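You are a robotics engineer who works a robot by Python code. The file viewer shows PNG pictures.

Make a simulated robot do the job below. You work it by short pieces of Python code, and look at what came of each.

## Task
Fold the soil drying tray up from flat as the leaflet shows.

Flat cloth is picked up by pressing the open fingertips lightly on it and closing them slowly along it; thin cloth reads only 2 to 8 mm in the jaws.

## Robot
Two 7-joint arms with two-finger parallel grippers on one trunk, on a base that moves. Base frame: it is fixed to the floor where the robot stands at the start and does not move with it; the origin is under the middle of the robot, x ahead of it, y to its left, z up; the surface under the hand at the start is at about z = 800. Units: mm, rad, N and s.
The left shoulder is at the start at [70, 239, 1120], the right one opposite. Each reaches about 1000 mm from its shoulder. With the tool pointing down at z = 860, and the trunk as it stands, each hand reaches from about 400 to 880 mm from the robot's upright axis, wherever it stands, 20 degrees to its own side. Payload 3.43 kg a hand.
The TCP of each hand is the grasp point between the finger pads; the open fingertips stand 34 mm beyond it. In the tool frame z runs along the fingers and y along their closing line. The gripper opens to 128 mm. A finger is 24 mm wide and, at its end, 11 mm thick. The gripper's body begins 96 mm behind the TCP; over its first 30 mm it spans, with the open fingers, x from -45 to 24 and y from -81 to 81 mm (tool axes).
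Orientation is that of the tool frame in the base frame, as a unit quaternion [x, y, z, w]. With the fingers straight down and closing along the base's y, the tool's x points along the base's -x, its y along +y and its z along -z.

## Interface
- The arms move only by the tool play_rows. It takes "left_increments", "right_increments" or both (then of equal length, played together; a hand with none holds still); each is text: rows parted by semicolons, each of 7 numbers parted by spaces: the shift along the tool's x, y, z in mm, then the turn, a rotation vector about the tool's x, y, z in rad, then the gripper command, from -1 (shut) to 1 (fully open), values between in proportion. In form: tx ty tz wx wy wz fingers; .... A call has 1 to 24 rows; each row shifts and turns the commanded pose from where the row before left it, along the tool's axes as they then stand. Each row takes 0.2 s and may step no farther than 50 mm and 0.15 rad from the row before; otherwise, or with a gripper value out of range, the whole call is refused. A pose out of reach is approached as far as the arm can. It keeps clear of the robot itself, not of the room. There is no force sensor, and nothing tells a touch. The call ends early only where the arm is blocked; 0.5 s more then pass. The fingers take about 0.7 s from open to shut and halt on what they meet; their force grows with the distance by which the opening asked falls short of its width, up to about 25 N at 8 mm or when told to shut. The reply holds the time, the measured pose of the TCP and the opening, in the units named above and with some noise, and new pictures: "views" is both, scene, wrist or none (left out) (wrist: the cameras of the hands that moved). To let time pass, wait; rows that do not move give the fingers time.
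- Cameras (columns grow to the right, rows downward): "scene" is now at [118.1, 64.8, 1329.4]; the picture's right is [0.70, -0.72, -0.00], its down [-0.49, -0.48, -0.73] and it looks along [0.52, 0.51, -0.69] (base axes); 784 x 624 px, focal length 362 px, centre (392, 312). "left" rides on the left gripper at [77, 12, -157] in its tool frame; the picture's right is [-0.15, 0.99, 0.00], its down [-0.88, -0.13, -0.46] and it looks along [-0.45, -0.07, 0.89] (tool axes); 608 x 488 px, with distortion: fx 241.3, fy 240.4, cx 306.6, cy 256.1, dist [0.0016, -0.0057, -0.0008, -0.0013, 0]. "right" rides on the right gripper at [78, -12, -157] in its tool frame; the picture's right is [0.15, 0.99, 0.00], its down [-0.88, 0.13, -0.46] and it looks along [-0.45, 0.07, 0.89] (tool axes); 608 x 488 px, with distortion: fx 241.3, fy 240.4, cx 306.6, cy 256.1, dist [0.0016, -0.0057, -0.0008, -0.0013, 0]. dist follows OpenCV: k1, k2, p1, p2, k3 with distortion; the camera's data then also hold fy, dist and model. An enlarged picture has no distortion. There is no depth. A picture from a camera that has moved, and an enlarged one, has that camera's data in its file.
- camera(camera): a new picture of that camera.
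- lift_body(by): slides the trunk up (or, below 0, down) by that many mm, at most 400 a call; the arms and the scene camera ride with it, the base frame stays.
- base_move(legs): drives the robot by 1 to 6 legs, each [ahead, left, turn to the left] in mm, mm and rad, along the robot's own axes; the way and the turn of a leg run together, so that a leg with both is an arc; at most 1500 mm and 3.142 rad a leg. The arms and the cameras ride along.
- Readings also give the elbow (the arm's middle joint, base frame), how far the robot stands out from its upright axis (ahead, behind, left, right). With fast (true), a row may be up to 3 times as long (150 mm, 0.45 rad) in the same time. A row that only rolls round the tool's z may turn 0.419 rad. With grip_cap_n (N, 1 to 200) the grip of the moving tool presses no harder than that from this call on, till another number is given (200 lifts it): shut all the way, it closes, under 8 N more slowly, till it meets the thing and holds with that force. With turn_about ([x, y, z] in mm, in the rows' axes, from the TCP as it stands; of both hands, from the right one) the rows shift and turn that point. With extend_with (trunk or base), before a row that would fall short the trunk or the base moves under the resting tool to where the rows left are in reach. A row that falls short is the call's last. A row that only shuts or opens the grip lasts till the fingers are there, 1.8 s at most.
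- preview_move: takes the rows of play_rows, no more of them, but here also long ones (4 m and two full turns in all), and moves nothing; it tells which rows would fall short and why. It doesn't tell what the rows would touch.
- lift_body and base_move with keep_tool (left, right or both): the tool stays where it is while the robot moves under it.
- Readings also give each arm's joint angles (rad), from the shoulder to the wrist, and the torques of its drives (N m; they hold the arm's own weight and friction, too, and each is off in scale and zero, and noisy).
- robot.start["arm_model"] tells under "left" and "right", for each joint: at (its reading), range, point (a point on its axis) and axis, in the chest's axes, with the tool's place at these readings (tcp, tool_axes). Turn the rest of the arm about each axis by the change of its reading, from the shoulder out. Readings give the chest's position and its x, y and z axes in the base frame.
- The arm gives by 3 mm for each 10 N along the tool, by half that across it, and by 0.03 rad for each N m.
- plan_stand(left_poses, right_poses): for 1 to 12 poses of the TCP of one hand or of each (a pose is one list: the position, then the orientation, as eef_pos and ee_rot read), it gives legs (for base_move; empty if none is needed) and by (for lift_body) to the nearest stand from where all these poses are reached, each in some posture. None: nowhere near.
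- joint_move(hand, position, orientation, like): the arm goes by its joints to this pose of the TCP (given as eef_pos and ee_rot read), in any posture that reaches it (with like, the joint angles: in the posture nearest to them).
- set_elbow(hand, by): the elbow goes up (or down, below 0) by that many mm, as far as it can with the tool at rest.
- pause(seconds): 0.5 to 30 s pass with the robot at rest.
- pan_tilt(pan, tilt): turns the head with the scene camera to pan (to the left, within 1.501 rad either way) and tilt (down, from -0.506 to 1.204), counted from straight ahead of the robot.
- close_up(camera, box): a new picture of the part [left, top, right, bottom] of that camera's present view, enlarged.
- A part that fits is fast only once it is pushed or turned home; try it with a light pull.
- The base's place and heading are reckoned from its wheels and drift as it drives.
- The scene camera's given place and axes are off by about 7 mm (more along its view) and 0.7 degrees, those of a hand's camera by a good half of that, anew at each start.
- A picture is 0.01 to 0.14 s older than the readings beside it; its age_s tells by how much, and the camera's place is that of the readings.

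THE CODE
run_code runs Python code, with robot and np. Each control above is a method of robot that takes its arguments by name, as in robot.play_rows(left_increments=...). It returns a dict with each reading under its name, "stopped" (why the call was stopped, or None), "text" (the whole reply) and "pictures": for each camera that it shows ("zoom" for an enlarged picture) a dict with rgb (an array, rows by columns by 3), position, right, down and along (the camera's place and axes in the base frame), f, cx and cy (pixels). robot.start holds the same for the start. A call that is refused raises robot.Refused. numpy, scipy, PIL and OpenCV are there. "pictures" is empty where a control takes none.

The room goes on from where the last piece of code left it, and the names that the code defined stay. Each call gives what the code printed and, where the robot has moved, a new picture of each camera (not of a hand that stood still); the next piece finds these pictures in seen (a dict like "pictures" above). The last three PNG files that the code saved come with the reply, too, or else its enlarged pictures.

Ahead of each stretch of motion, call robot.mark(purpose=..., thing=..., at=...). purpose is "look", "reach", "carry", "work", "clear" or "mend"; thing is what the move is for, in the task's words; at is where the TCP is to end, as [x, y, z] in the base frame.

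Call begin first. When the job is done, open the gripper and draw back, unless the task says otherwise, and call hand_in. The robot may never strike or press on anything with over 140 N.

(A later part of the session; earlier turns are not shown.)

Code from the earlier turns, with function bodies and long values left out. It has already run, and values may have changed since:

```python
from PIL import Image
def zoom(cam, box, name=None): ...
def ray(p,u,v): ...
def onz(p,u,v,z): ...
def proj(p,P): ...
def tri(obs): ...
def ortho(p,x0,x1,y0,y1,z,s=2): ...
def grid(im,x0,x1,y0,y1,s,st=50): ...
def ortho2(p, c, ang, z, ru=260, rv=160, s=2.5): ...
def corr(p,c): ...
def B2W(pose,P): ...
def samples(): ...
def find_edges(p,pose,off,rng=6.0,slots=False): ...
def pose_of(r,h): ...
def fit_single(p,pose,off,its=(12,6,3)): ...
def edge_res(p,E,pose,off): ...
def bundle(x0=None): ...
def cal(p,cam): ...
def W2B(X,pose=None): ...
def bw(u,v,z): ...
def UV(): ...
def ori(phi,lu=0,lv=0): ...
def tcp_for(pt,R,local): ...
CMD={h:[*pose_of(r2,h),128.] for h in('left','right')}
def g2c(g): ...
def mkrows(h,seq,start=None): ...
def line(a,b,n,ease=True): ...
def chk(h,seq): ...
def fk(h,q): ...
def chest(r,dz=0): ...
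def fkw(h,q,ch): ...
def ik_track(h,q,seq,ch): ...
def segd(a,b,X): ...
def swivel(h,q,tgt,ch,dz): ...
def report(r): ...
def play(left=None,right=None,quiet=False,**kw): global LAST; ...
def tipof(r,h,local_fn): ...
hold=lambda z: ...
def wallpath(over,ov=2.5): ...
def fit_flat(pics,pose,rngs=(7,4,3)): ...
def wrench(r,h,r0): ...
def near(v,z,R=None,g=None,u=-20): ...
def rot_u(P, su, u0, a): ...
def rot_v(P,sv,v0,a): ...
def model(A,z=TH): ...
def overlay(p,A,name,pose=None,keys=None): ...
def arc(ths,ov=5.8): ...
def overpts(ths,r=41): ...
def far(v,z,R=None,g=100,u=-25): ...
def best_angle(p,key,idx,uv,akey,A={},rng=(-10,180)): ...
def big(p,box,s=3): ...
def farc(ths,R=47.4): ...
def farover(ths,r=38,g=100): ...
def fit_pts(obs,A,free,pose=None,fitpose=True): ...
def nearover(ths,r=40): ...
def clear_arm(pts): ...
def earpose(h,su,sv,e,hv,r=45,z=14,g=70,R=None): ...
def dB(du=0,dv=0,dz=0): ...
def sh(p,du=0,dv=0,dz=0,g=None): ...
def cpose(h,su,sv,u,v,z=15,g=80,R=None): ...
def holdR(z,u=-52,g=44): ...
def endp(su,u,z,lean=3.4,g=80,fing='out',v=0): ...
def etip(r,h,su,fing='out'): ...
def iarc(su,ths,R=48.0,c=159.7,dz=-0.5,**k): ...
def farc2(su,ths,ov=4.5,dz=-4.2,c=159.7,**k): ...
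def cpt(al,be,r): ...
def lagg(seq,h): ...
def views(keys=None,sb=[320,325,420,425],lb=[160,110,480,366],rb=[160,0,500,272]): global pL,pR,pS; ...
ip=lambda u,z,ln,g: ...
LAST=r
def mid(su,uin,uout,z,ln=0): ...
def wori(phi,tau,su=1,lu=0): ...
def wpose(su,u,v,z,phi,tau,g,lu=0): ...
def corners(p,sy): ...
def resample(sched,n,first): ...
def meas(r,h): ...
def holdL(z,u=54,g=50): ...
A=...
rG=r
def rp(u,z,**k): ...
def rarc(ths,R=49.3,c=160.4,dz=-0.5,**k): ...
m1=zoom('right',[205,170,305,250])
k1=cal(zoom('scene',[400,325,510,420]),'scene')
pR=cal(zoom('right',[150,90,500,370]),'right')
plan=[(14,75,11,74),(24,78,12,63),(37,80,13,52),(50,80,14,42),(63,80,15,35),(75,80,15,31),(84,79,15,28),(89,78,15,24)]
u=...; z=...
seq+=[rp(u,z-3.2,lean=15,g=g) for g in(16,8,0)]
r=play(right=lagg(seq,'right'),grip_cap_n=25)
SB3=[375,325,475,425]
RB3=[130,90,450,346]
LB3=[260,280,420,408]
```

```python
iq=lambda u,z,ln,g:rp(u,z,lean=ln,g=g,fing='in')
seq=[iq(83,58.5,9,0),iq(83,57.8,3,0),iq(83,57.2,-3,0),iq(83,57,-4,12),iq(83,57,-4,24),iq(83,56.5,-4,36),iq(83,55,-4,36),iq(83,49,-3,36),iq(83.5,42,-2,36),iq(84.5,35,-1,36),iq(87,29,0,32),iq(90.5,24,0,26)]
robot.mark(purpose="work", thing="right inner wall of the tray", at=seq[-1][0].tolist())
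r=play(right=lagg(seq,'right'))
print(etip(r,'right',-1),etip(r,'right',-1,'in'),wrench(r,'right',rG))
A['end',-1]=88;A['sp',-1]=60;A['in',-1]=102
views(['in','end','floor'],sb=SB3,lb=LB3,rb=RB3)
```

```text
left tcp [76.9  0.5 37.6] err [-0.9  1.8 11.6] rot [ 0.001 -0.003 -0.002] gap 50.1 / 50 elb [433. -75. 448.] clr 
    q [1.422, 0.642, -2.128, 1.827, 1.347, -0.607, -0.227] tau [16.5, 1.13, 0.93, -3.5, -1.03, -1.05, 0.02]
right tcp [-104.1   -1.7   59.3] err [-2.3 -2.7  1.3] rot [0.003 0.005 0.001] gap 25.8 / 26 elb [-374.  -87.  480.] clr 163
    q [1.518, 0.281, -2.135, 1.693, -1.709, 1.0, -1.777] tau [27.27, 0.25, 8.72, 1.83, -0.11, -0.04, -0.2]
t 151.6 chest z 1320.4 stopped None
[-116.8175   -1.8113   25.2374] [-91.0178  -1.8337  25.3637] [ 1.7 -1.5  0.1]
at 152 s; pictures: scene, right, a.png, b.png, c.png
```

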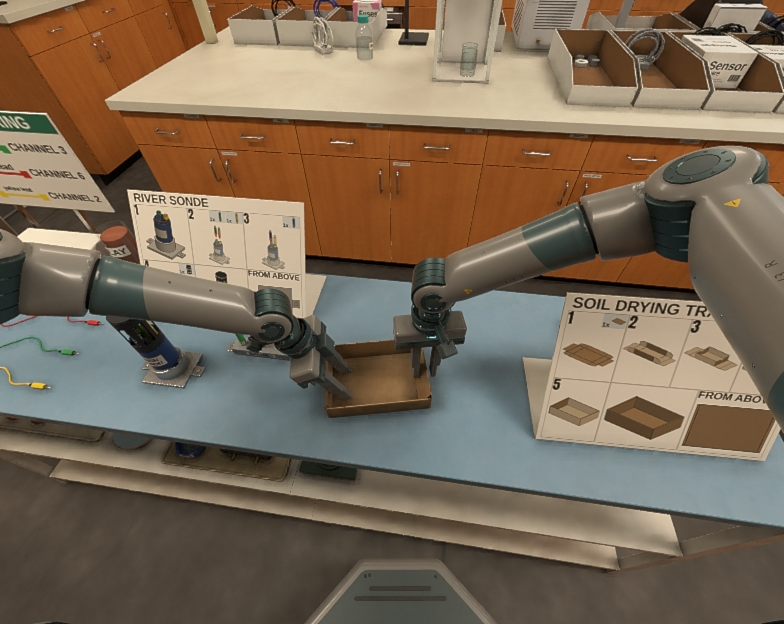

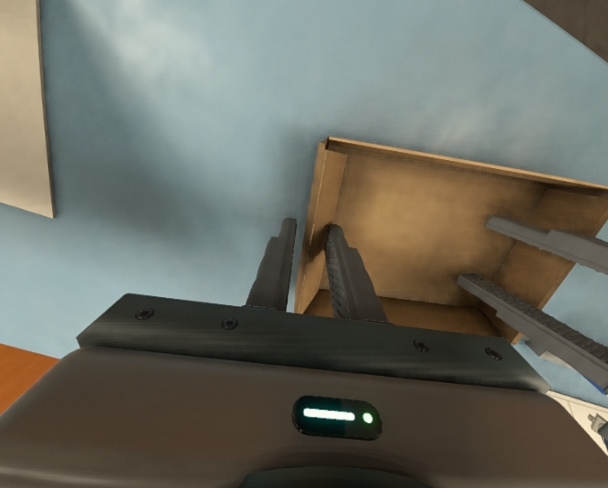

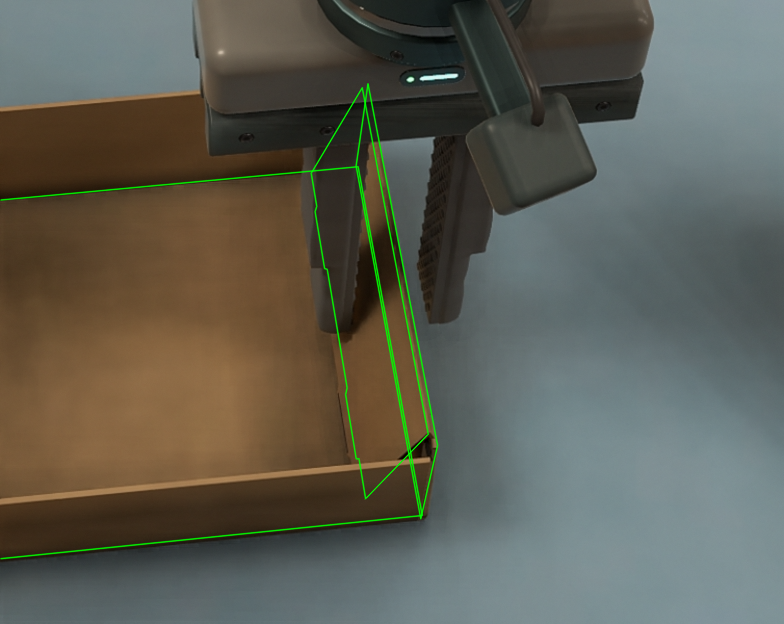

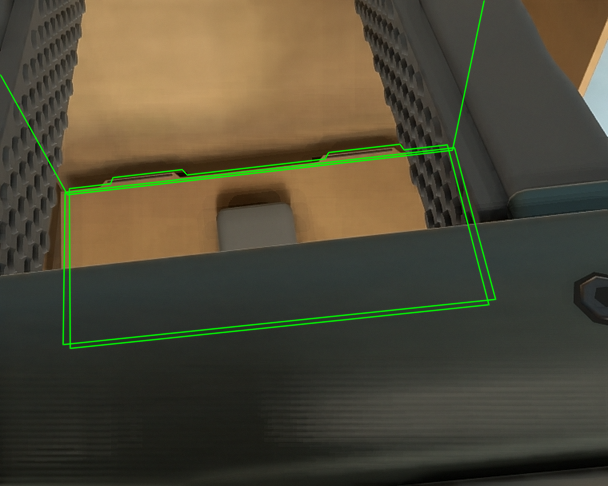

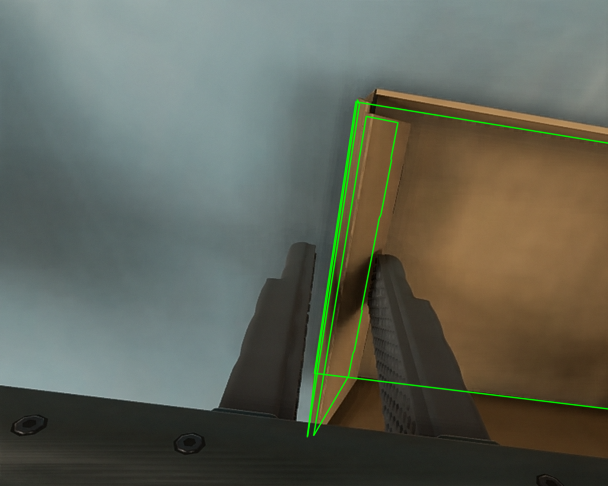

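```python
sched=[(91.5,12,23,-4,2,30),(92.5,13,22.5,-11,6,37),(93,14,22,-19,11,45),(93.5,15,22,-27,16,53),(94,16,22,-35,21,61),(94,17,23,-43,26,68),(94.5,18,23.5,-51,30,72),(95,19,23.5,-59,32.5,72),(96,20,23.5,-67,33,72),(97.5,21,23,-74,33,72),(99.5,22,22.5,-79,33,72),(100.5,22,21.5,-80,33,72)]
sc=resample(np.array(sched,float),14,[90.5,12,24,0,0,26])
seq=[sh(wpose(-1,*s,lu=2*(i+1)/14),1.7,1.5,0) for i,s in enumerate(sc)];print(chk('right',seq))
for p in seq[3::2]: c=corners(p,-1);print('outer u',c[:,0].min().round(1),c[:,0].max().round(1),'zmin',c[:,2].min().round(1),'v',c[:,1].mean().round(),'| inner umin',corners(p,1)[:,0].min().round(1),'cam',W2B(p[0]+p[1].apply([104,-12,-177]))[0].round())
print(robot.preview_move(right_increments=mkrows('right',seq))['text'],min(clear_arm(x[1]) for x in ik_track('right',LAST['right_joint angles'],seq,chest(LAST))))
print('left box',W2B(CMD['left'][0]+CMD['left'][1].apply([[-45,0,-110],[-45,0,-155],[-42,0,-200]])).round())
robot.mark(purpose="work", thing="right inner wall and its tabs", at=seq[-1][0].tolist())
r=play(right=seq);rH=r
print(corners(meas(r,'right'),1).round(1),corners(meas(r,'right'),-1).round(1))
t1=zoom('left',[275,305,375,365],'a.png');qa=zoom('scene',[385,335,455,420],'b.png');qb=zoom('right',[160,110,480,366],'c.png')
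```

```text
[4.394 0.142]
outer u -144.9 -125.8 zmin 33.4 v -15.0 | inner umin -91.5 cam [-33. -86. 235.]
outer u -146.7 -124.3 zmin 45.6 v -29.0 | inner umin -92.3 cam [ 10. -54. 233.]
outer u -138.2 -113.8 zmin 59.0 v -40.0 | inner umin -92.7 cam [ 40.  -8. 228.]
outer u -123.8 -98.3 zmin 62.6 v -43.0 | inner umin -93.9 cam [ 48.  36. 223.]
outer u -112.5 -87.2 zmin 61.8 v -43.0 | inner umin -96.4 cam [ 41.  66. 222.]
outer u -109.3 -84.3 zmin 60.2 v -43.0 | inner umin -98.8 cam [ 35.  77. 220.]
every row is in reach 166
left box [[ 77.  -1. 145.]
 [ 94.  -1. 187.]
 [114.  -1. 227.]]
left tcp [77.   0.6 37.6] err [-0.8  1.9 11.6] rot [ 0.001 -0.008 -0.002] gap 50.1 / 50 elb [432. -75. 452.] clr 
    q [1.419, 0.641, -2.128, 1.824, 1.346, -0.604, -0.227] tau [16.27, 2.02, 0.37, -3.47, -1.04, -1.46, 0.09]
right tcp [-86.7   8.3  71.4] err [ 0.7 -1.6  2.1] rot [0.006 0.005 0.003] gap 71.2 / 72.0 elb [-266.  -79.  432.] clr 172
    q [1.395, 0.03, -2.065, 1.002, -1.101, 1.539, -0.953] tau [29.09, 1.28, 6.19, 0.0, -0.51, 1.21, 0.03]
t 154.8 chest z 1321.1 stopped None
[[-74.3  17.   23.1]
 [-72.8  26.1  17. ]
 [-97.9  21.3  23.7]
 [-96.4  30.3  17.6]] [[ -83.6  -41.5   62.5]
 [ -85.1  -50.6   68.6]
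 [-107.3  -37.3   63.2]
 [-108.7  -46.3   69.2]]
at 156 s; pictures: scene, right, a.png, b.png, c.png
```

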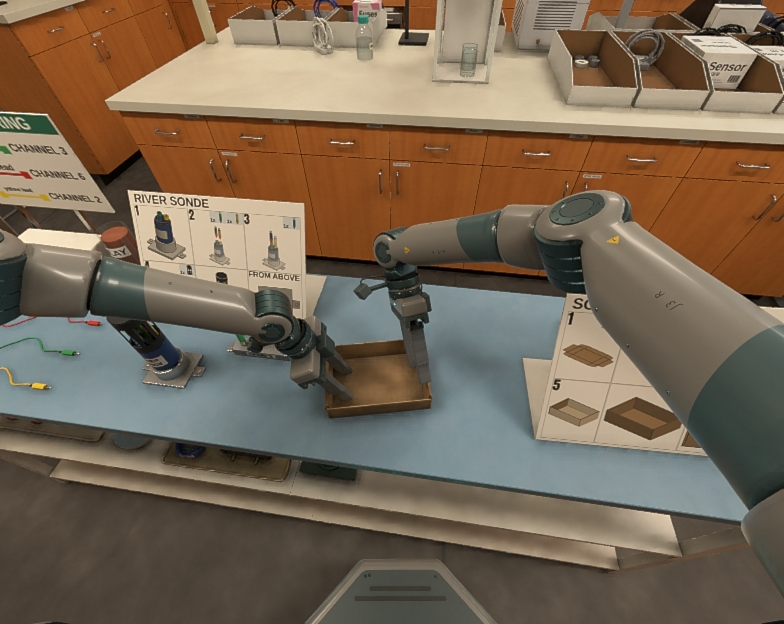

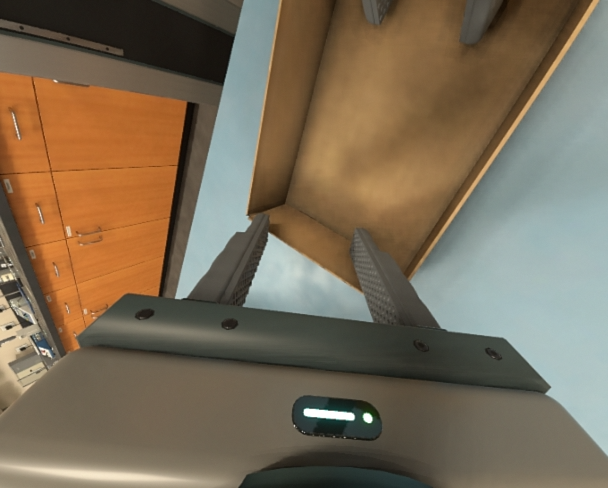

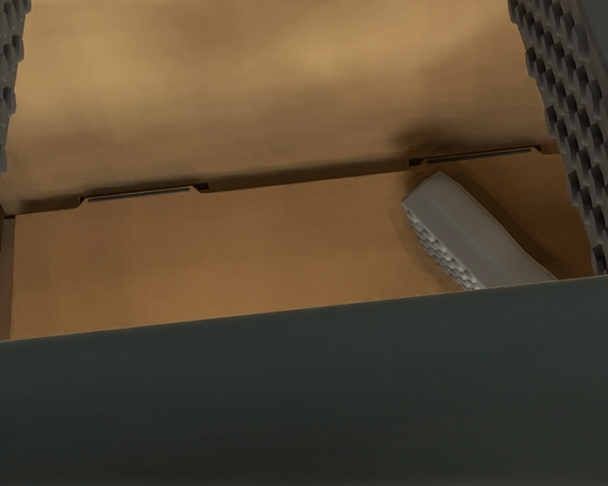

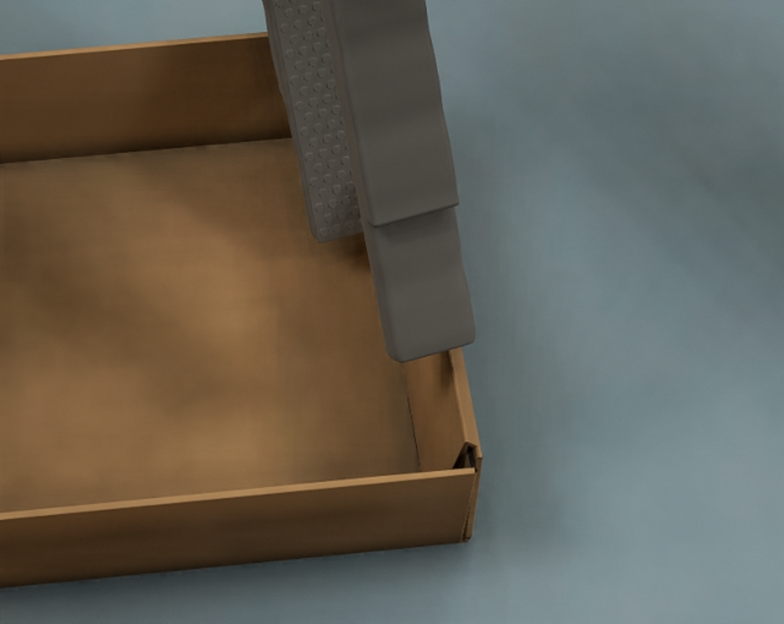

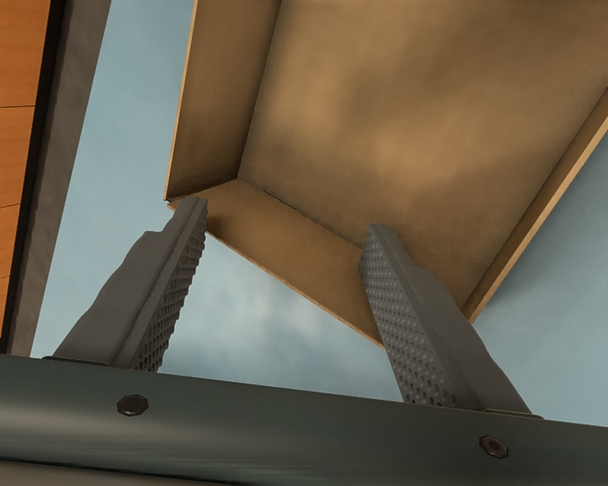

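```python
c=CMD['right']
robot.mark(purpose="work", thing="right inner wall and its tabs", at=sh(c,-3.5,0,-9)[0].tolist())
r=play(right=[sh(c,-3,0,-1.5),sh(c,-4.8,0,-4)],quiet=True)
print(corners(meas(r,'right'),1)[2].round(1),corners(meas(r,'right'),-1)[[0,2]].round(1),wrench(r,'right',rH))
t0=zoom('left',[275,305,375,365]);u0=zoom('right',[255,185,355,265])
r=play(right=[sh(c,-5,0,-8),sh(c,-5,0,-13),sh(c,-5,0,-17),sh(c,-5,0,-19)])
print(corners(meas(r,'right'),1)[2].round(1),corners(meas(r,'right'),-1)[[0,2]].round(1),wrench(r,'right',rH))
t1=zoom('left',[275,305,375,365]);u1=zoom('right',[255,185,355,265])
Image.fromarray(np.vstack([t0['rgb'][110:260],t1['rgb'][110:260]])).resize((1216,600),Image.BICUBIC).save('a.png');Image.fromarray(np.hstack([u0['rgb'],u1['rgb']])).save('b.png');qa=zoom('scene',[385,335,455,420],'c.png')
```

```text
[-103.2   20.7   20.6] [[ -88.9  -42.    58.8]
 [-112.5  -37.8   59.5]] [-0.1 -0.9  2.2]
left tcp [77.   0.6 37.6] err [-0.8  1.9 11.6] rot [-0.001 -0.007 -0.001] gap 50.1 / 50 elb [432. -75. 452.] clr 
    q [1.417, 0.639, -2.126, 1.82, 1.349, -0.602, -0.232] tau [15.8, 1.01, -0.15, -2.93, -0.78, -1.6, 0.04]
right tcp [-91.    8.3  60.5] err [ 1.3 -1.6 10.2] rot [ 0.024  0.    -0.004] gap 73.4 / 72.0 elb [-260.  -82.  420.] clr 165
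    q [1.365, 0.016, -2.066, 0.937, -1.101, 1.56, -0.988] tau [19.91, 1.1, 2.6, -0.07, -2.46, -2.09, -0.28]
t 157.9 chest z 1321.9 stopped None
[-102.5   21.2   12. ] [[ -87.9  -42.5   53.1]
 [-111.5  -38.4   53.8]] [-1.5 -3.8 22.4]
at 158 s; pictures: scene, right, a.png, b.png, c.png
```

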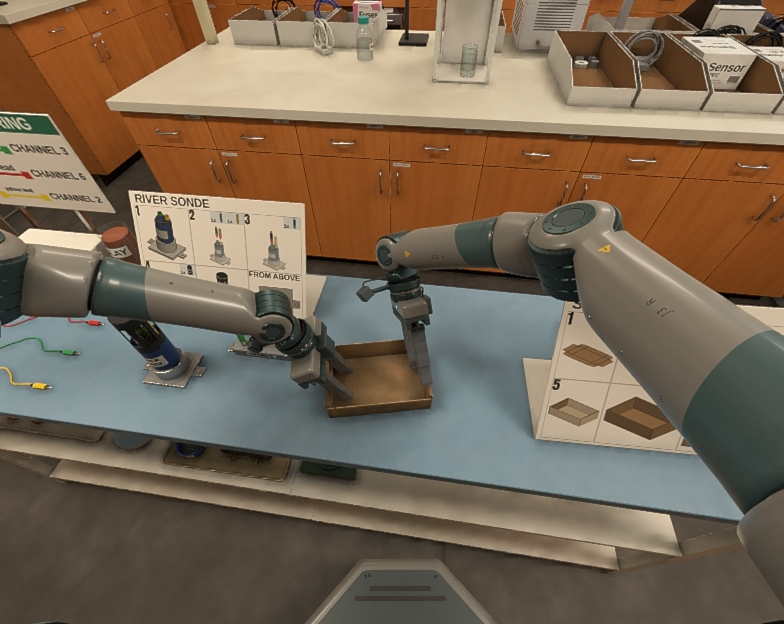

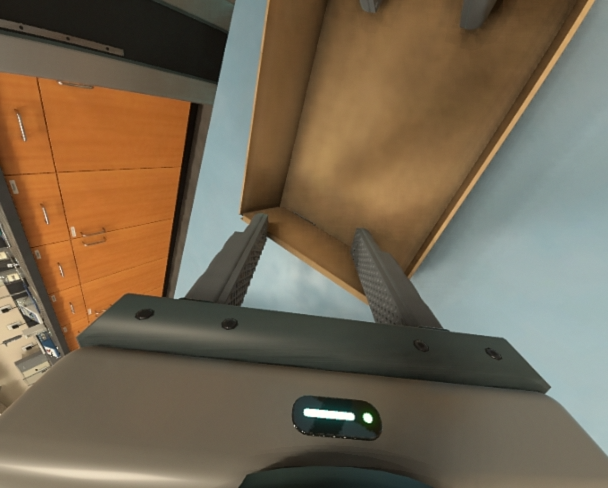

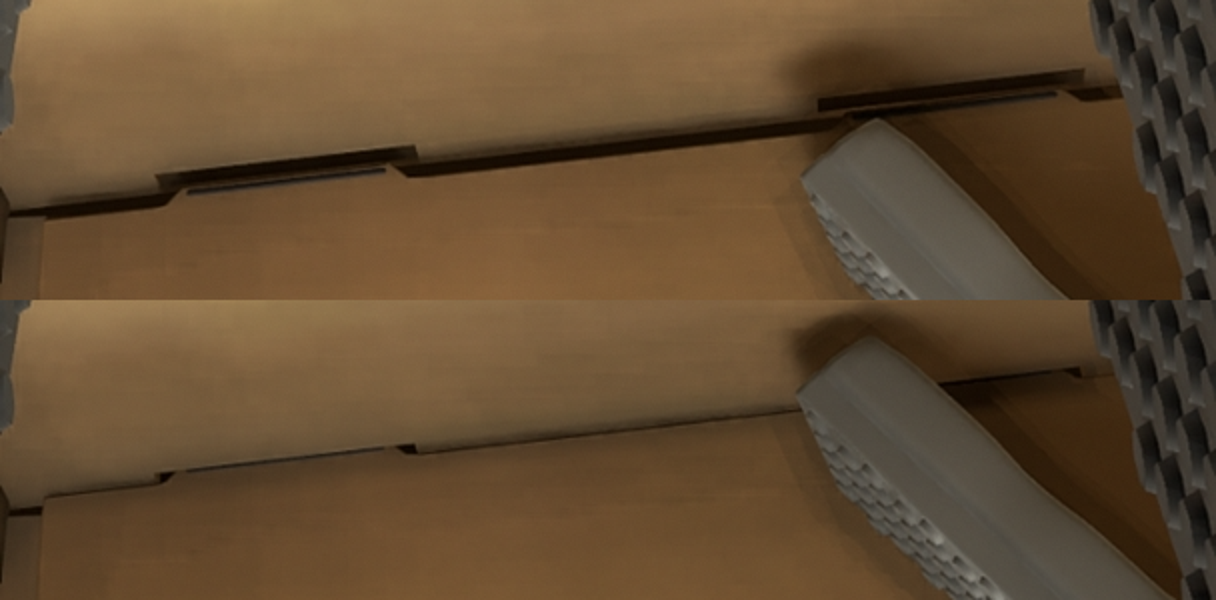

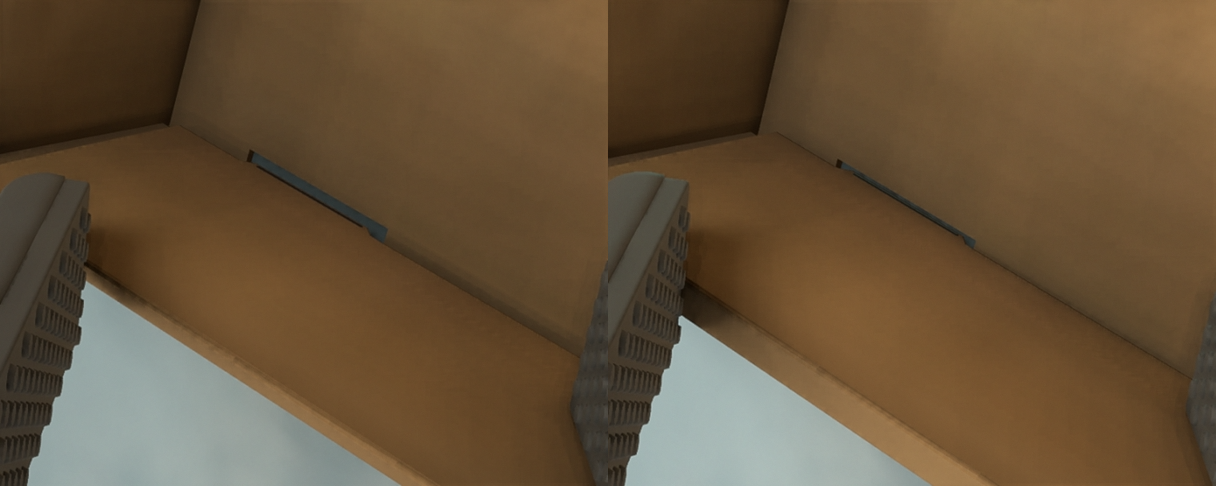

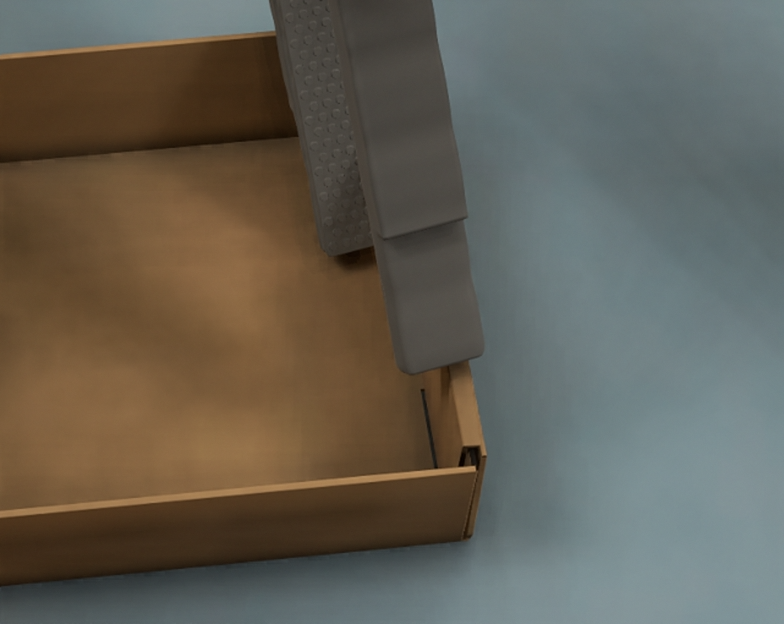

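```python
for h in ('left','right'):
    print(h, CMD[h][0], W2B(CMD[h][0]), CMD[h][2], CMD[h][1].as_matrix().round(3))
print('c', W2B(c[0]), c[2])
print({k:v for k,v in LAST.items() if k not in ('pictures','text')} if isinstance(LAST,dict) else type(LAST))
```

```text
left [488.5303 569.0872 826.0195] [[77.8233 -1.2757 26.0195]] 50 [[-0.46   0.868  0.186]
 [ 0.805  0.496 -0.325]
 [-0.375 -0.    -0.927]]
right [582.951  427.0861 850.2508] [[-92.3361   9.9192  50.2508]] 72.0 [[-0.641  0.653 -0.404]
 [ 0.767  0.521 -0.374]
 [-0.034 -0.549 -0.835]]
c [[-87.3361   9.9192  69.2508]] 72.0
{'stopped': None, 'clock': 157.9, 'left_eef_pos': [490.6, 569.3, 837.6], 'left_ee_rot': [0.493, 0.848, -0.097, 0.168], 'left_finger_gap': 50.1, 'left_joint angles': [1.417, 0.639, -2.126, 1.82, 1.349, -0.602, -0.232], 'left_joint torques': [15.8, 1.01, -0.15, -2.93, -0.78, -1.6, 0.04], 'left_elbow': [248.5, 840.1, 1252.0], 'right_eef_pos': [580.9, 427.4, 860.5], 'right_ee_rot': [0.41, 0.862, -0.276, -0.114], 'right_finger_gap': 73.4, 'right_joint angles': [1.365, 0.016, -2.066, 0.937, -1.101, 1.56, -0.988], 'right_joint torques': [19.91, 1.1, 2.6, -0.07, -2.46, -2.09, -0.28], 'right_elbow': [587.0, 235.6, 1220.2], "right joints allow a turn about the tool's z of": [4.014, -2.094], 'trunk travel left (down, up)': [-800.0, 140.0], 'robot x, y, heading': [59.1, 237.5, 0.421], 'stands out': [754.0, 299.0, 559.0, 310.0], 'chest position': [55.9, 238.6, 1321.9], 'chest axes': [[0.9131, 0.4078, -0.0012], [-0.4078, 0.9131, -0.0014], [0.0005, 0.0018, 1.0]], 'head pan, tilt': [0.0, 0.852]}
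at 158 s; pictures: none, as the robot has not moved
```

```python
p1=zoom('left',[275,305,375,365],'a.png')
p2=zoom('right',[255,185,355,265],'b.png')
r=robot.camera(camera='scene'); Image.fromarray(r['pictures']['scene']['rgb']).save('c.png')
```

```text
at 158 s; pictures: a.png, b.png, c.png
```

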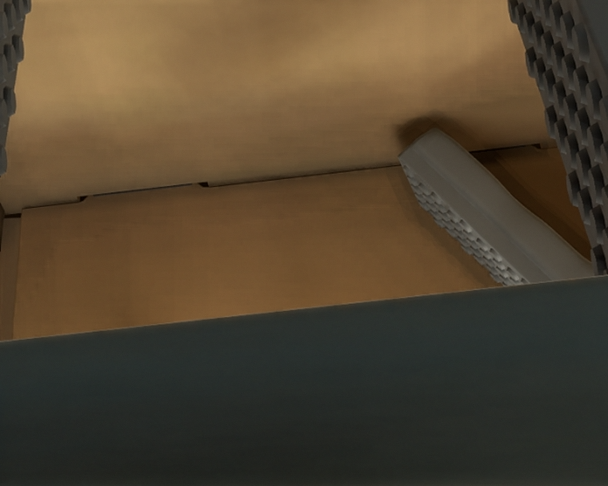

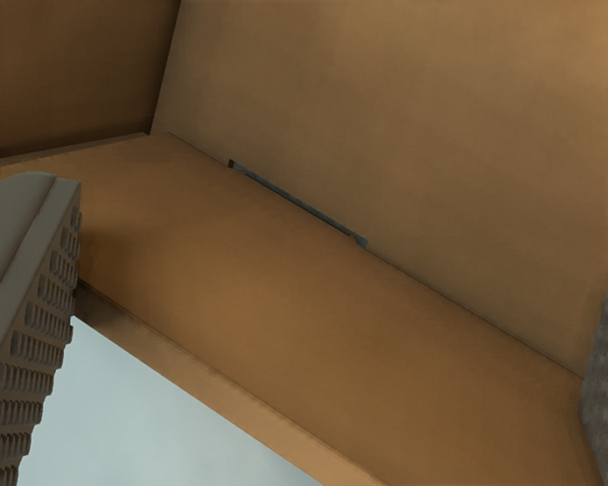

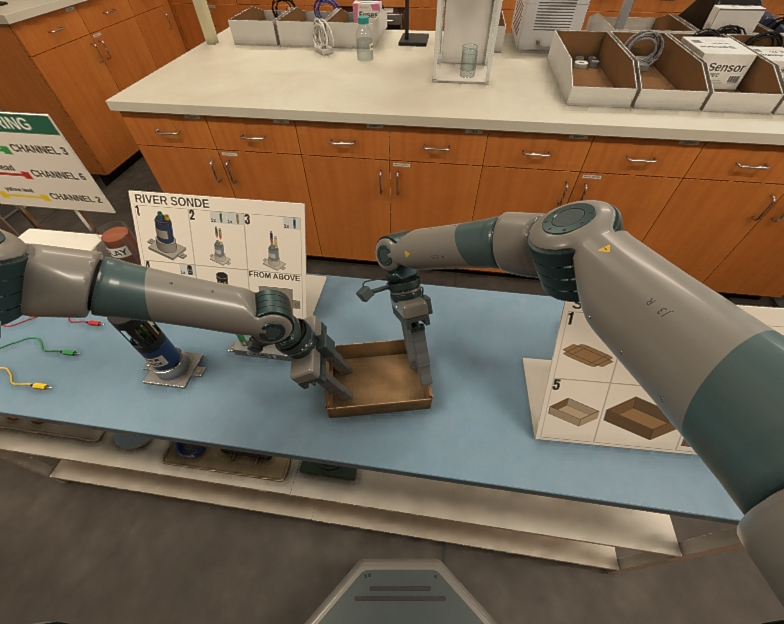

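```python
seq=[sh(c,-2,0,-14),sh(c,1,0,-7),sh(c,5,0,-2),sh(c,8,0,2)]
print(chk('right',seq))
robot.mark(purpose='clear',thing='right end wall of the soil drying tray',at=[float(x) for x in seq[-1][0]])
r=play(right=seq)
m=meas(r,'right');print(corners(m,1).round(1));print(corners(m,-1).round(1));print(wrench(r,'right',rH))
p1=zoom('left',[275,305,375,365],'a.png')
p2=zoom('right',[255,185,355,265],'b.png')
```

```text
[7.616 0.   ]
left tcp [77.4 -1.2 37.3] err [-0.4  0.1 11.3] rot [ 0.002 -0.006 -0.002] gap 50.1 / 50 elb [436. -74. 452.] clr 
    q [1.426, 0.644, -2.126, 1.831, 1.347, -0.609, -0.227] tau [16.02, 1.06, 0.85, -3.45, -1.01, -1.19, 0.02]
right tcp [-80.2   7.9  71.9] err [-0.9 -2.   0.6] rot [-0.002  0.     0.001] gap 71.2 / 72.0 elb [-262.  -76.  438.] clr 176
    q [1.415, 0.017, -2.093, 1.014, -1.075, 1.522, -0.941] tau [30.32, -1.46, 8.14, 0.45, 0.38, 0.25, -0.16]
t 159.1 chest z 1316.4 stopped None
[[-68.1  17.1  23.6]
 [-66.7  26.2  17.5]
 [-91.7  21.3  24.4]
 [-90.3  30.4  18.4]]
[[ -77.2  -41.8   62.6]
 [ -78.6  -50.9   68.6]
 [-100.8  -37.6   63.4]
 [-102.2  -46.7   69.4]]
[-5.5 -1.3 -1.4]
at 159 s; pictures: scene, right, a.png, b.png
```

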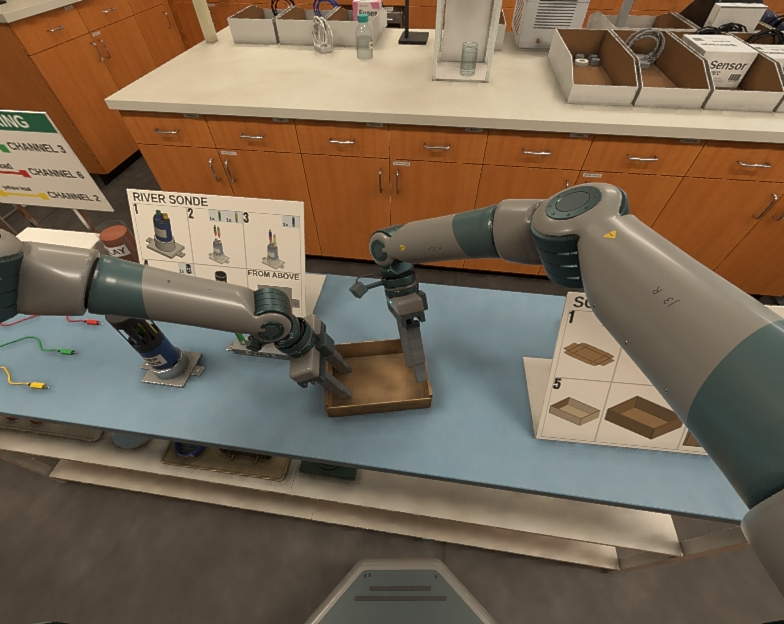

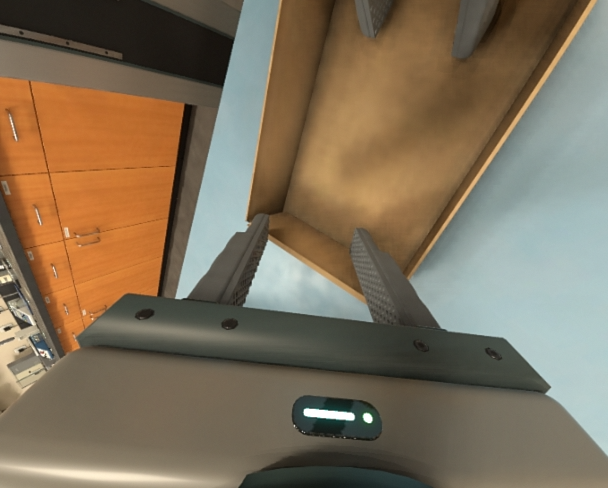

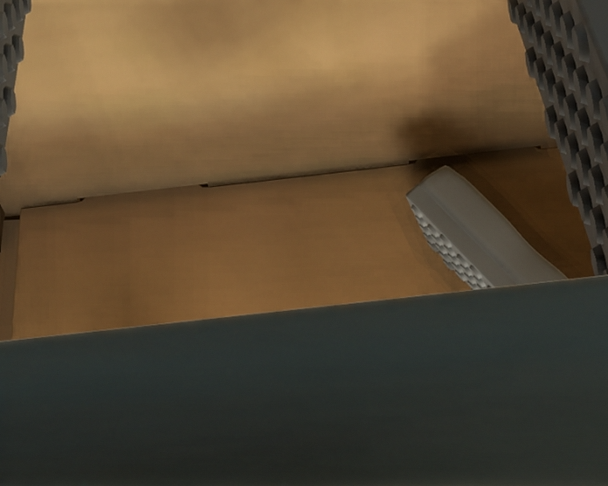

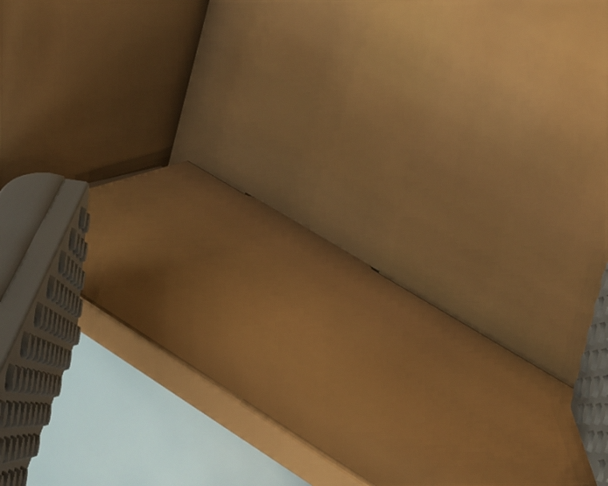

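```python
L0=[CMD['left'][0].copy(),CMD['left'][1],CMD['left'][2]]
R0=[CMD['right'][0].copy(),CMD['right'][1],CMD['right'][2]]
Ls=[sh(L0,0,0,8),sh(L0,-1,0,20),sh(L0,-1,0,42),sh(L0,0,0,72),sh(L0,8,-6,104,g=70),sh(L0,22,-18,134,g=100),sh(L0,38,-34,158,g=128),sh(L0,50,-48,172,g=128),sh(L0,55,-55,177,g=128)]
Rs=[sh(R0,1,0,8),sh(R0,2,0,24),sh(R0,2,0,48),sh(R0,-2,-4,76,g=85),sh(R0,-10,-12,102,g=105),sh(R0,-20,-24,122,g=128),sh(R0,-30,-38,136,g=128),sh(R0,-37,-50,144,g=128),sh(R0,-40,-55,147,g=128)]
print(chk('left',Ls),chk('right',Rs))
pv=robot.preview_move(left_increments=mkrows('left',Ls),right_increments=mkrows('right',Rs));print(pv['text'])
for p in Ls: print(corners(p,1).round(0).tolist(),corners(p,-1).round(0).tolist())
for p in Rs: print(corners(p,1).round(0).tolist())
```

```text
[35.214  0.   ] [28.566  0.   ]
every row is in reach
[[76.0, 24.0, -2.0], [76.0, 35.0, -2.0], [54.0, 24.0, 7.0], [54.0, 35.0, 7.0]] [[76.0, -26.0, -2.0], [76.0, -37.0, -2.0], [54.0, -26.0, 7.0], [54.0, -37.0, 7.0]]
[[75.0, 24.0, 10.0], [75.0, 35.0, 10.0], [53.0, 24.0, 19.0], [53.0, 35.0, 19.0]] [[75.0, -26.0, 10.0], [75.0, -37.0, 10.0], [53.0, -26.0, 19.0], [53.0, -37.0, 19.0]]
[[75.0, 24.0, 32.0], [75.0, 35.0, 32.0], [53.0, 24.0, 41.0], [53.0, 35.0, 41.0]] [[75.0, -26.0, 32.0], [75.0, -37.0, 32.0], [53.0, -26.0, 41.0], [53.0, -37.0, 41.0]]
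[[76.0, 24.0, 62.0], [76.0, 35.0, 62.0], [54.0, 24.0, 71.0], [54.0, 35.0, 71.0]] [[76.0, -26.0, 62.0], [76.0, -37.0, 62.0], [54.0, -26.0, 71.0], [54.0, -37.0, 71.0]]
[[84.0, 28.0, 94.0], [84.0, 39.0, 94.0], [62.0, 28.0, 103.0], [62.0, 39.0, 103.0]] [[84.0, -42.0, 94.0], [84.0, -53.0, 94.0], [62.0, -42.0, 103.0], [62.0, -53.0, 103.0]]
[[98.0, 31.0, 124.0], [98.0, 42.0, 124.0], [76.0, 31.0, 133.0], [76.0, 42.0, 133.0]] [[98.0, -69.0, 124.0], [98.0, -80.0, 124.0], [76.0, -69.0, 133.0], [76.0, -80.0, 133.0]]
[[114.0, 29.0, 148.0], [114.0, 40.0, 148.0], [92.0, 29.0, 157.0], [92.0, 40.0, 157.0]] [[114.0, -99.0, 148.0], [114.0, -110.0, 148.0], [92.0, -99.0, 157.0], [92.0, -110.0, 157.0]]
[[126.0, 15.0, 162.0], [126.0, 26.0, 162.0], [104.0, 15.0, 171.0], [104.0, 26.0, 171.0]] [[126.0, -113.0, 162.0], [126.0, -124.0, 162.0], [104.0, -113.0, 171.0], [104.0, -124.0, 171.0]]
[[131.0, 8.0, 167.0], [131.0, 19.0, 167.0], [109.0, 8.0, 176.0], [109.0, 19.0, 176.0]] [[131.0, -120.0, 167.0], [131.0, -131.0, 167.0], [109.0, -120.0, 176.0], [109.0, -131.0, 176.0]]
[[-66.0, 19.0, 31.0], [-65.0, 28.0, 25.0], [-90.0, 23.0, 32.0], [-88.0, 33.0, 25.0]]
[[-65.0, 19.0, 47.0], [-64.0, 28.0, 41.0], [-89.0, 23.0, 48.0], [-87.0, 33.0, 41.0]]
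[[-65.0, 19.0, 71.0], [-64.0, 28.0, 65.0], [-89.0, 23.0, 72.0], [-87.0, 33.0, 65.0]]
[[-68.0, 21.0, 95.0], [-67.0, 30.0, 89.0], [-92.0, 25.0, 96.0], [-91.0, 34.0, 90.0]]
[[-75.0, 21.0, 116.0], [-74.0, 30.0, 110.0], [-99.0, 25.0, 116.0], [-97.0, 34.0, 110.0]]
[[-84.0, 18.0, 129.0], [-82.0, 28.0, 123.0], [-107.0, 23.0, 130.0], [-106.0, 32.0, 124.0]]
[[-94.0, 4.0, 143.0], [-92.0, 14.0, 137.0], [-117.0, 9.0, 144.0], [-116.0, 18.0, 138.0]]
[[-101.0, -8.0, 151.0], [-99.0, 2.0, 145.0], [-124.0, -3.0, 152.0], [-123.0, 6.0, 146.0]]
[[-104.0, -13.0, 154.0], [-102.0, -3.0, 148.0], [-127.0, -8.0, 155.0], [-126.0, 1.0, 149.0]]
at 159 s; pictures: scene
```

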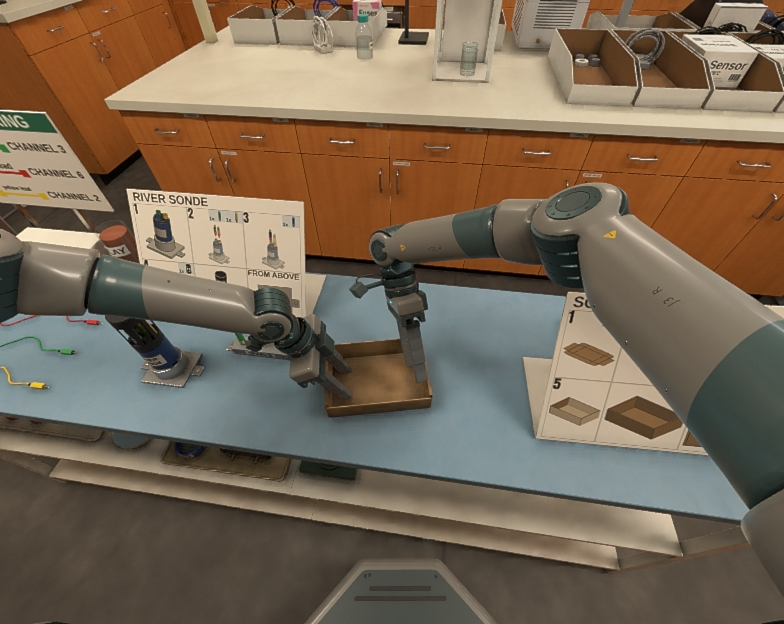

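```python
print([clear_arm(x[1]) for x in ik_track('right',LAST['right_joint angles'],Rs,chest(LAST))])
robot.mark(purpose='clear',thing='soil drying tray',at=[float(x) for x in Ls[-1][0]])
r=play(left=Ls,right=Rs)
pz=zoom('scene',[305,315,455,435],'a.png')
```

```text
[182, 190, 203, 217, 229, 239, 247, 251, 252]
left tcp [132.1 -54.9 205.6] err [-0.7  1.4  2.6] rot [-0.004 -0.002  0.005] gap 128.2 / 128 elb [ 527. -135.  551.] clr 
    q [1.745, 0.906, -2.096, 2.244, 1.464, -0.819, -0.159] tau [20.07, -2.66, 7.27, 0.4, -0.1, 0.58, 0.02]
right tcp [-121.   -47.9  217.4] err [-1.6 -2.8 -0.9] rot [0.003 0.001 0.004] gap 128.0 / 128 elb [-359.  -88.  553.] clr 252
    q [1.686, 0.248, -2.032, 1.538, -0.986, 1.534, -0.709] tau [29.0, -0.31, 10.36, 0.6, 0.5, 0.05, -0.26]
t 162.2 chest z 1318.3 stopped None
at 162 s; pictures: scene, right, left, a.png
```

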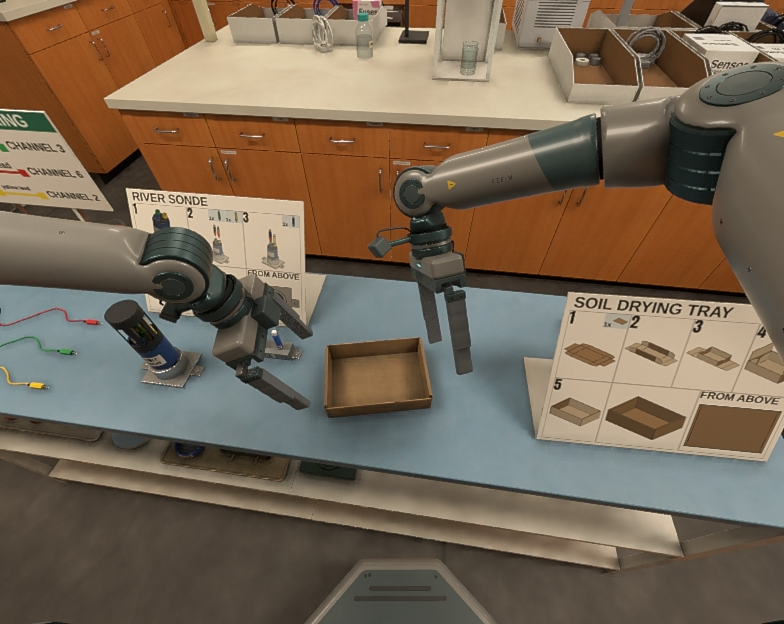

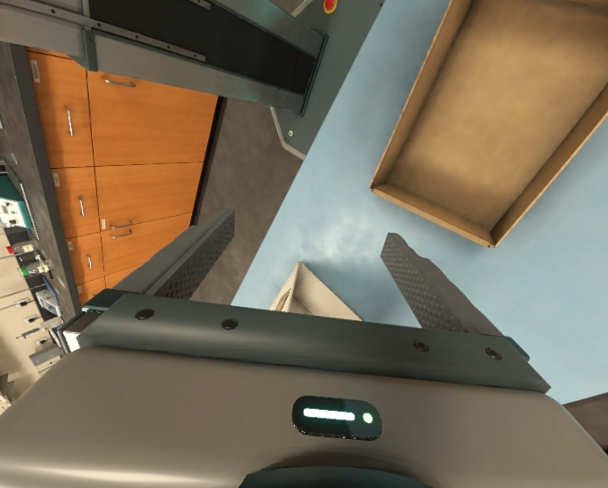

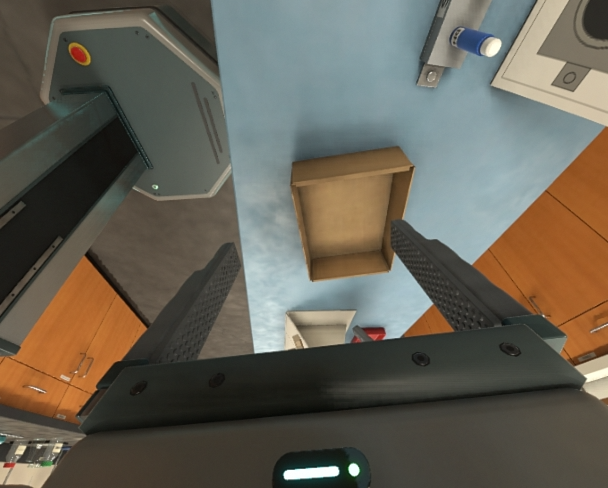

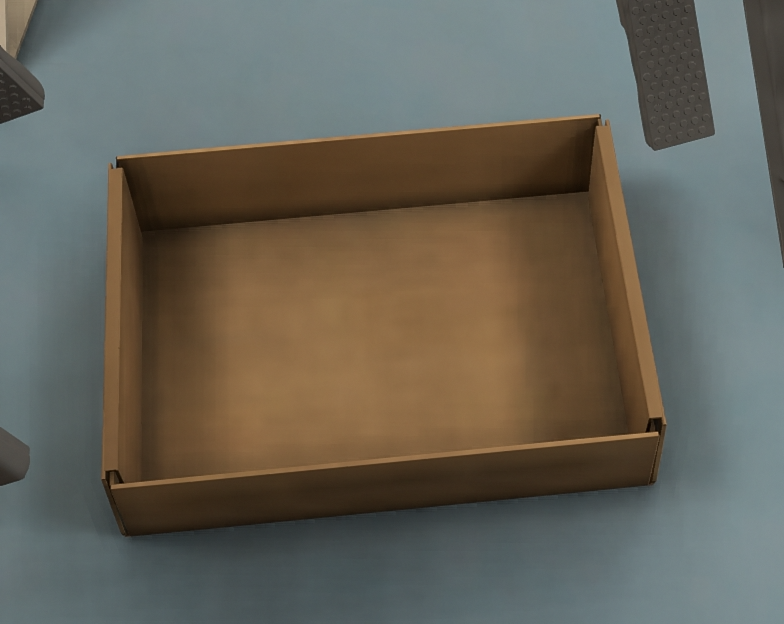

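```python
r=robot.pause(seconds=2)
pa=zoom('left',[280,140,430,290],'a.png')
pb=zoom('right',[360,130,520,258],'b.png')
pc=zoom('scene',[530,285,784,470],'c.png')
```

```text
at 164 s; pictures: scene, a.png, b.png, c.png
```

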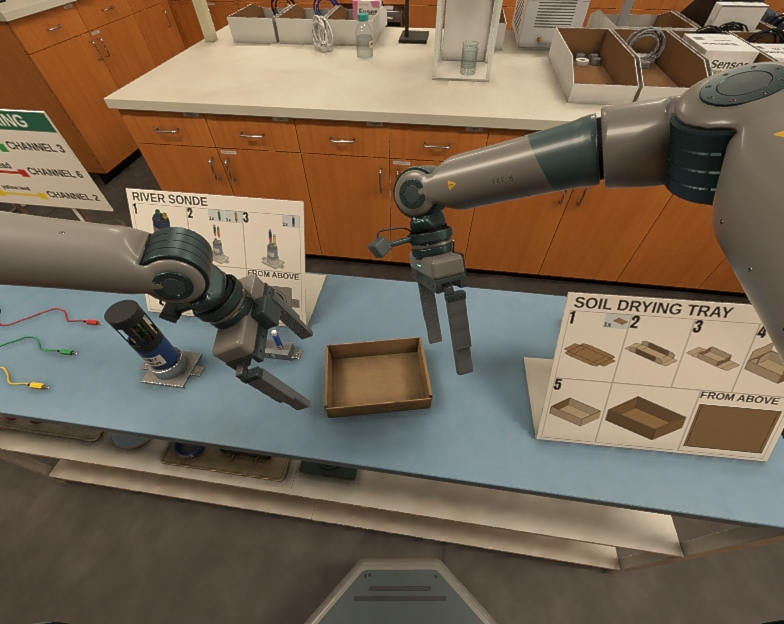

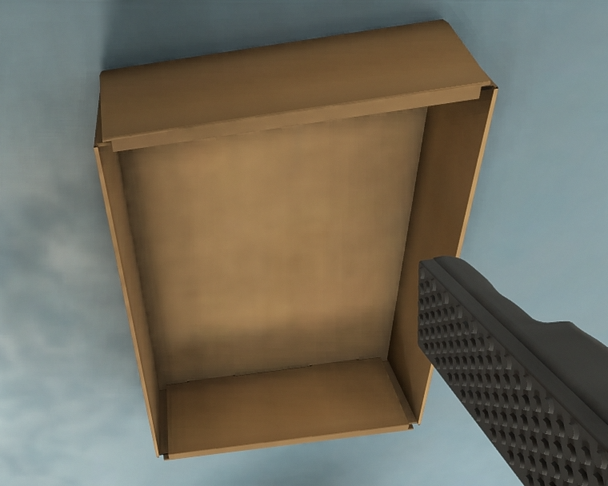

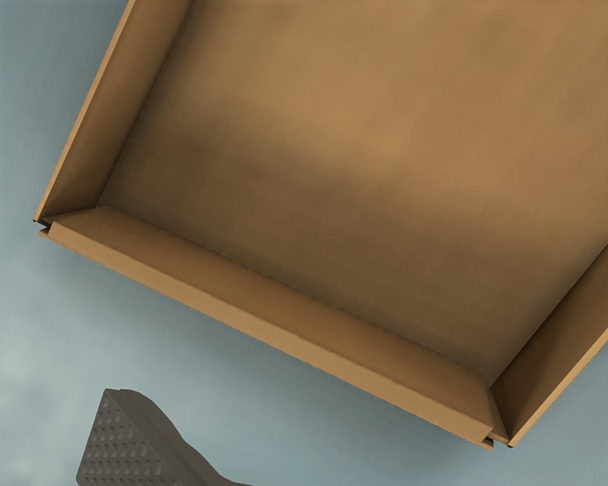

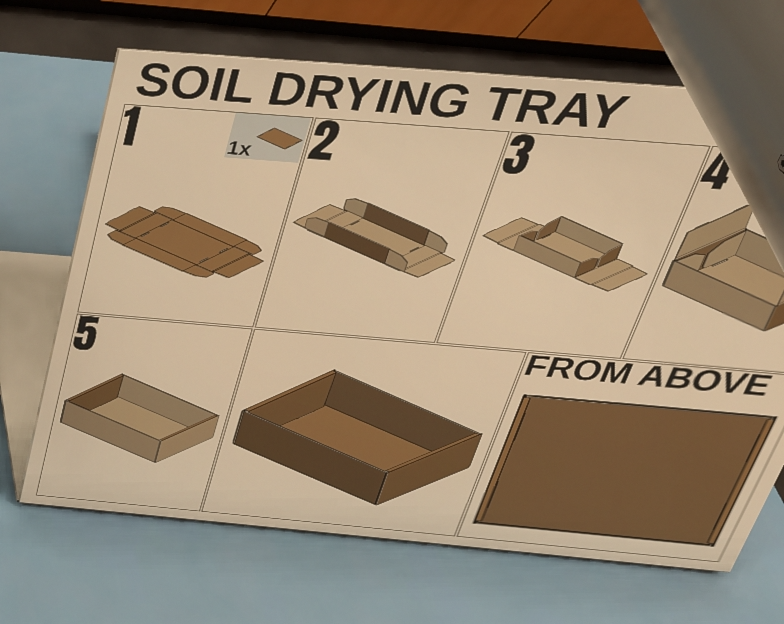

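```python
pa=zoom('scene',[315,335,385,420],'a.png')
pb=zoom('left',[300,235,400,290],'b.png')
pc=zoom('right',[440,0,608,110],'c.png')
```

```text
at 164 s; pictures: a.png, b.png, c.png
```

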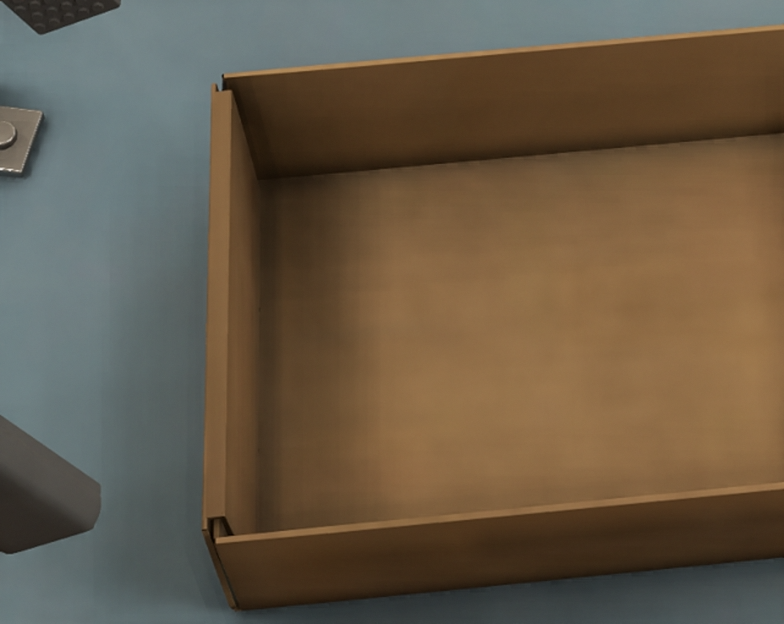

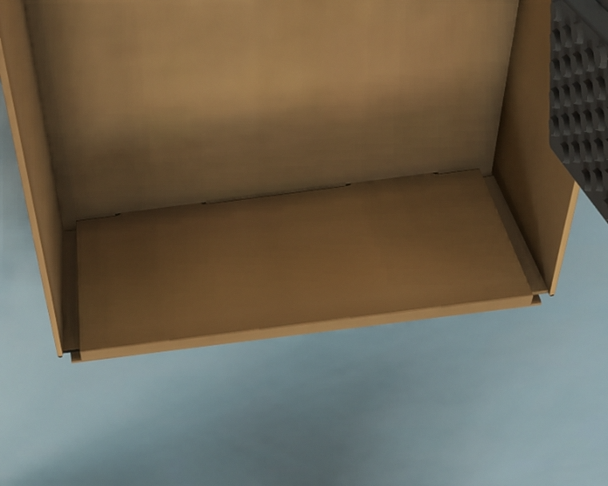

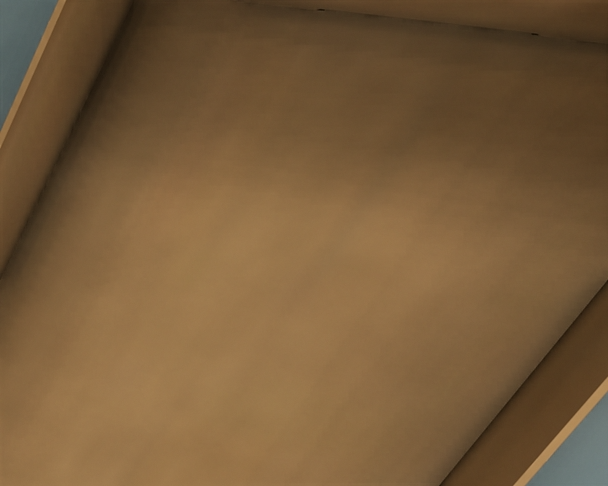

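Request:
hand_in()

```text
Handed in.
```

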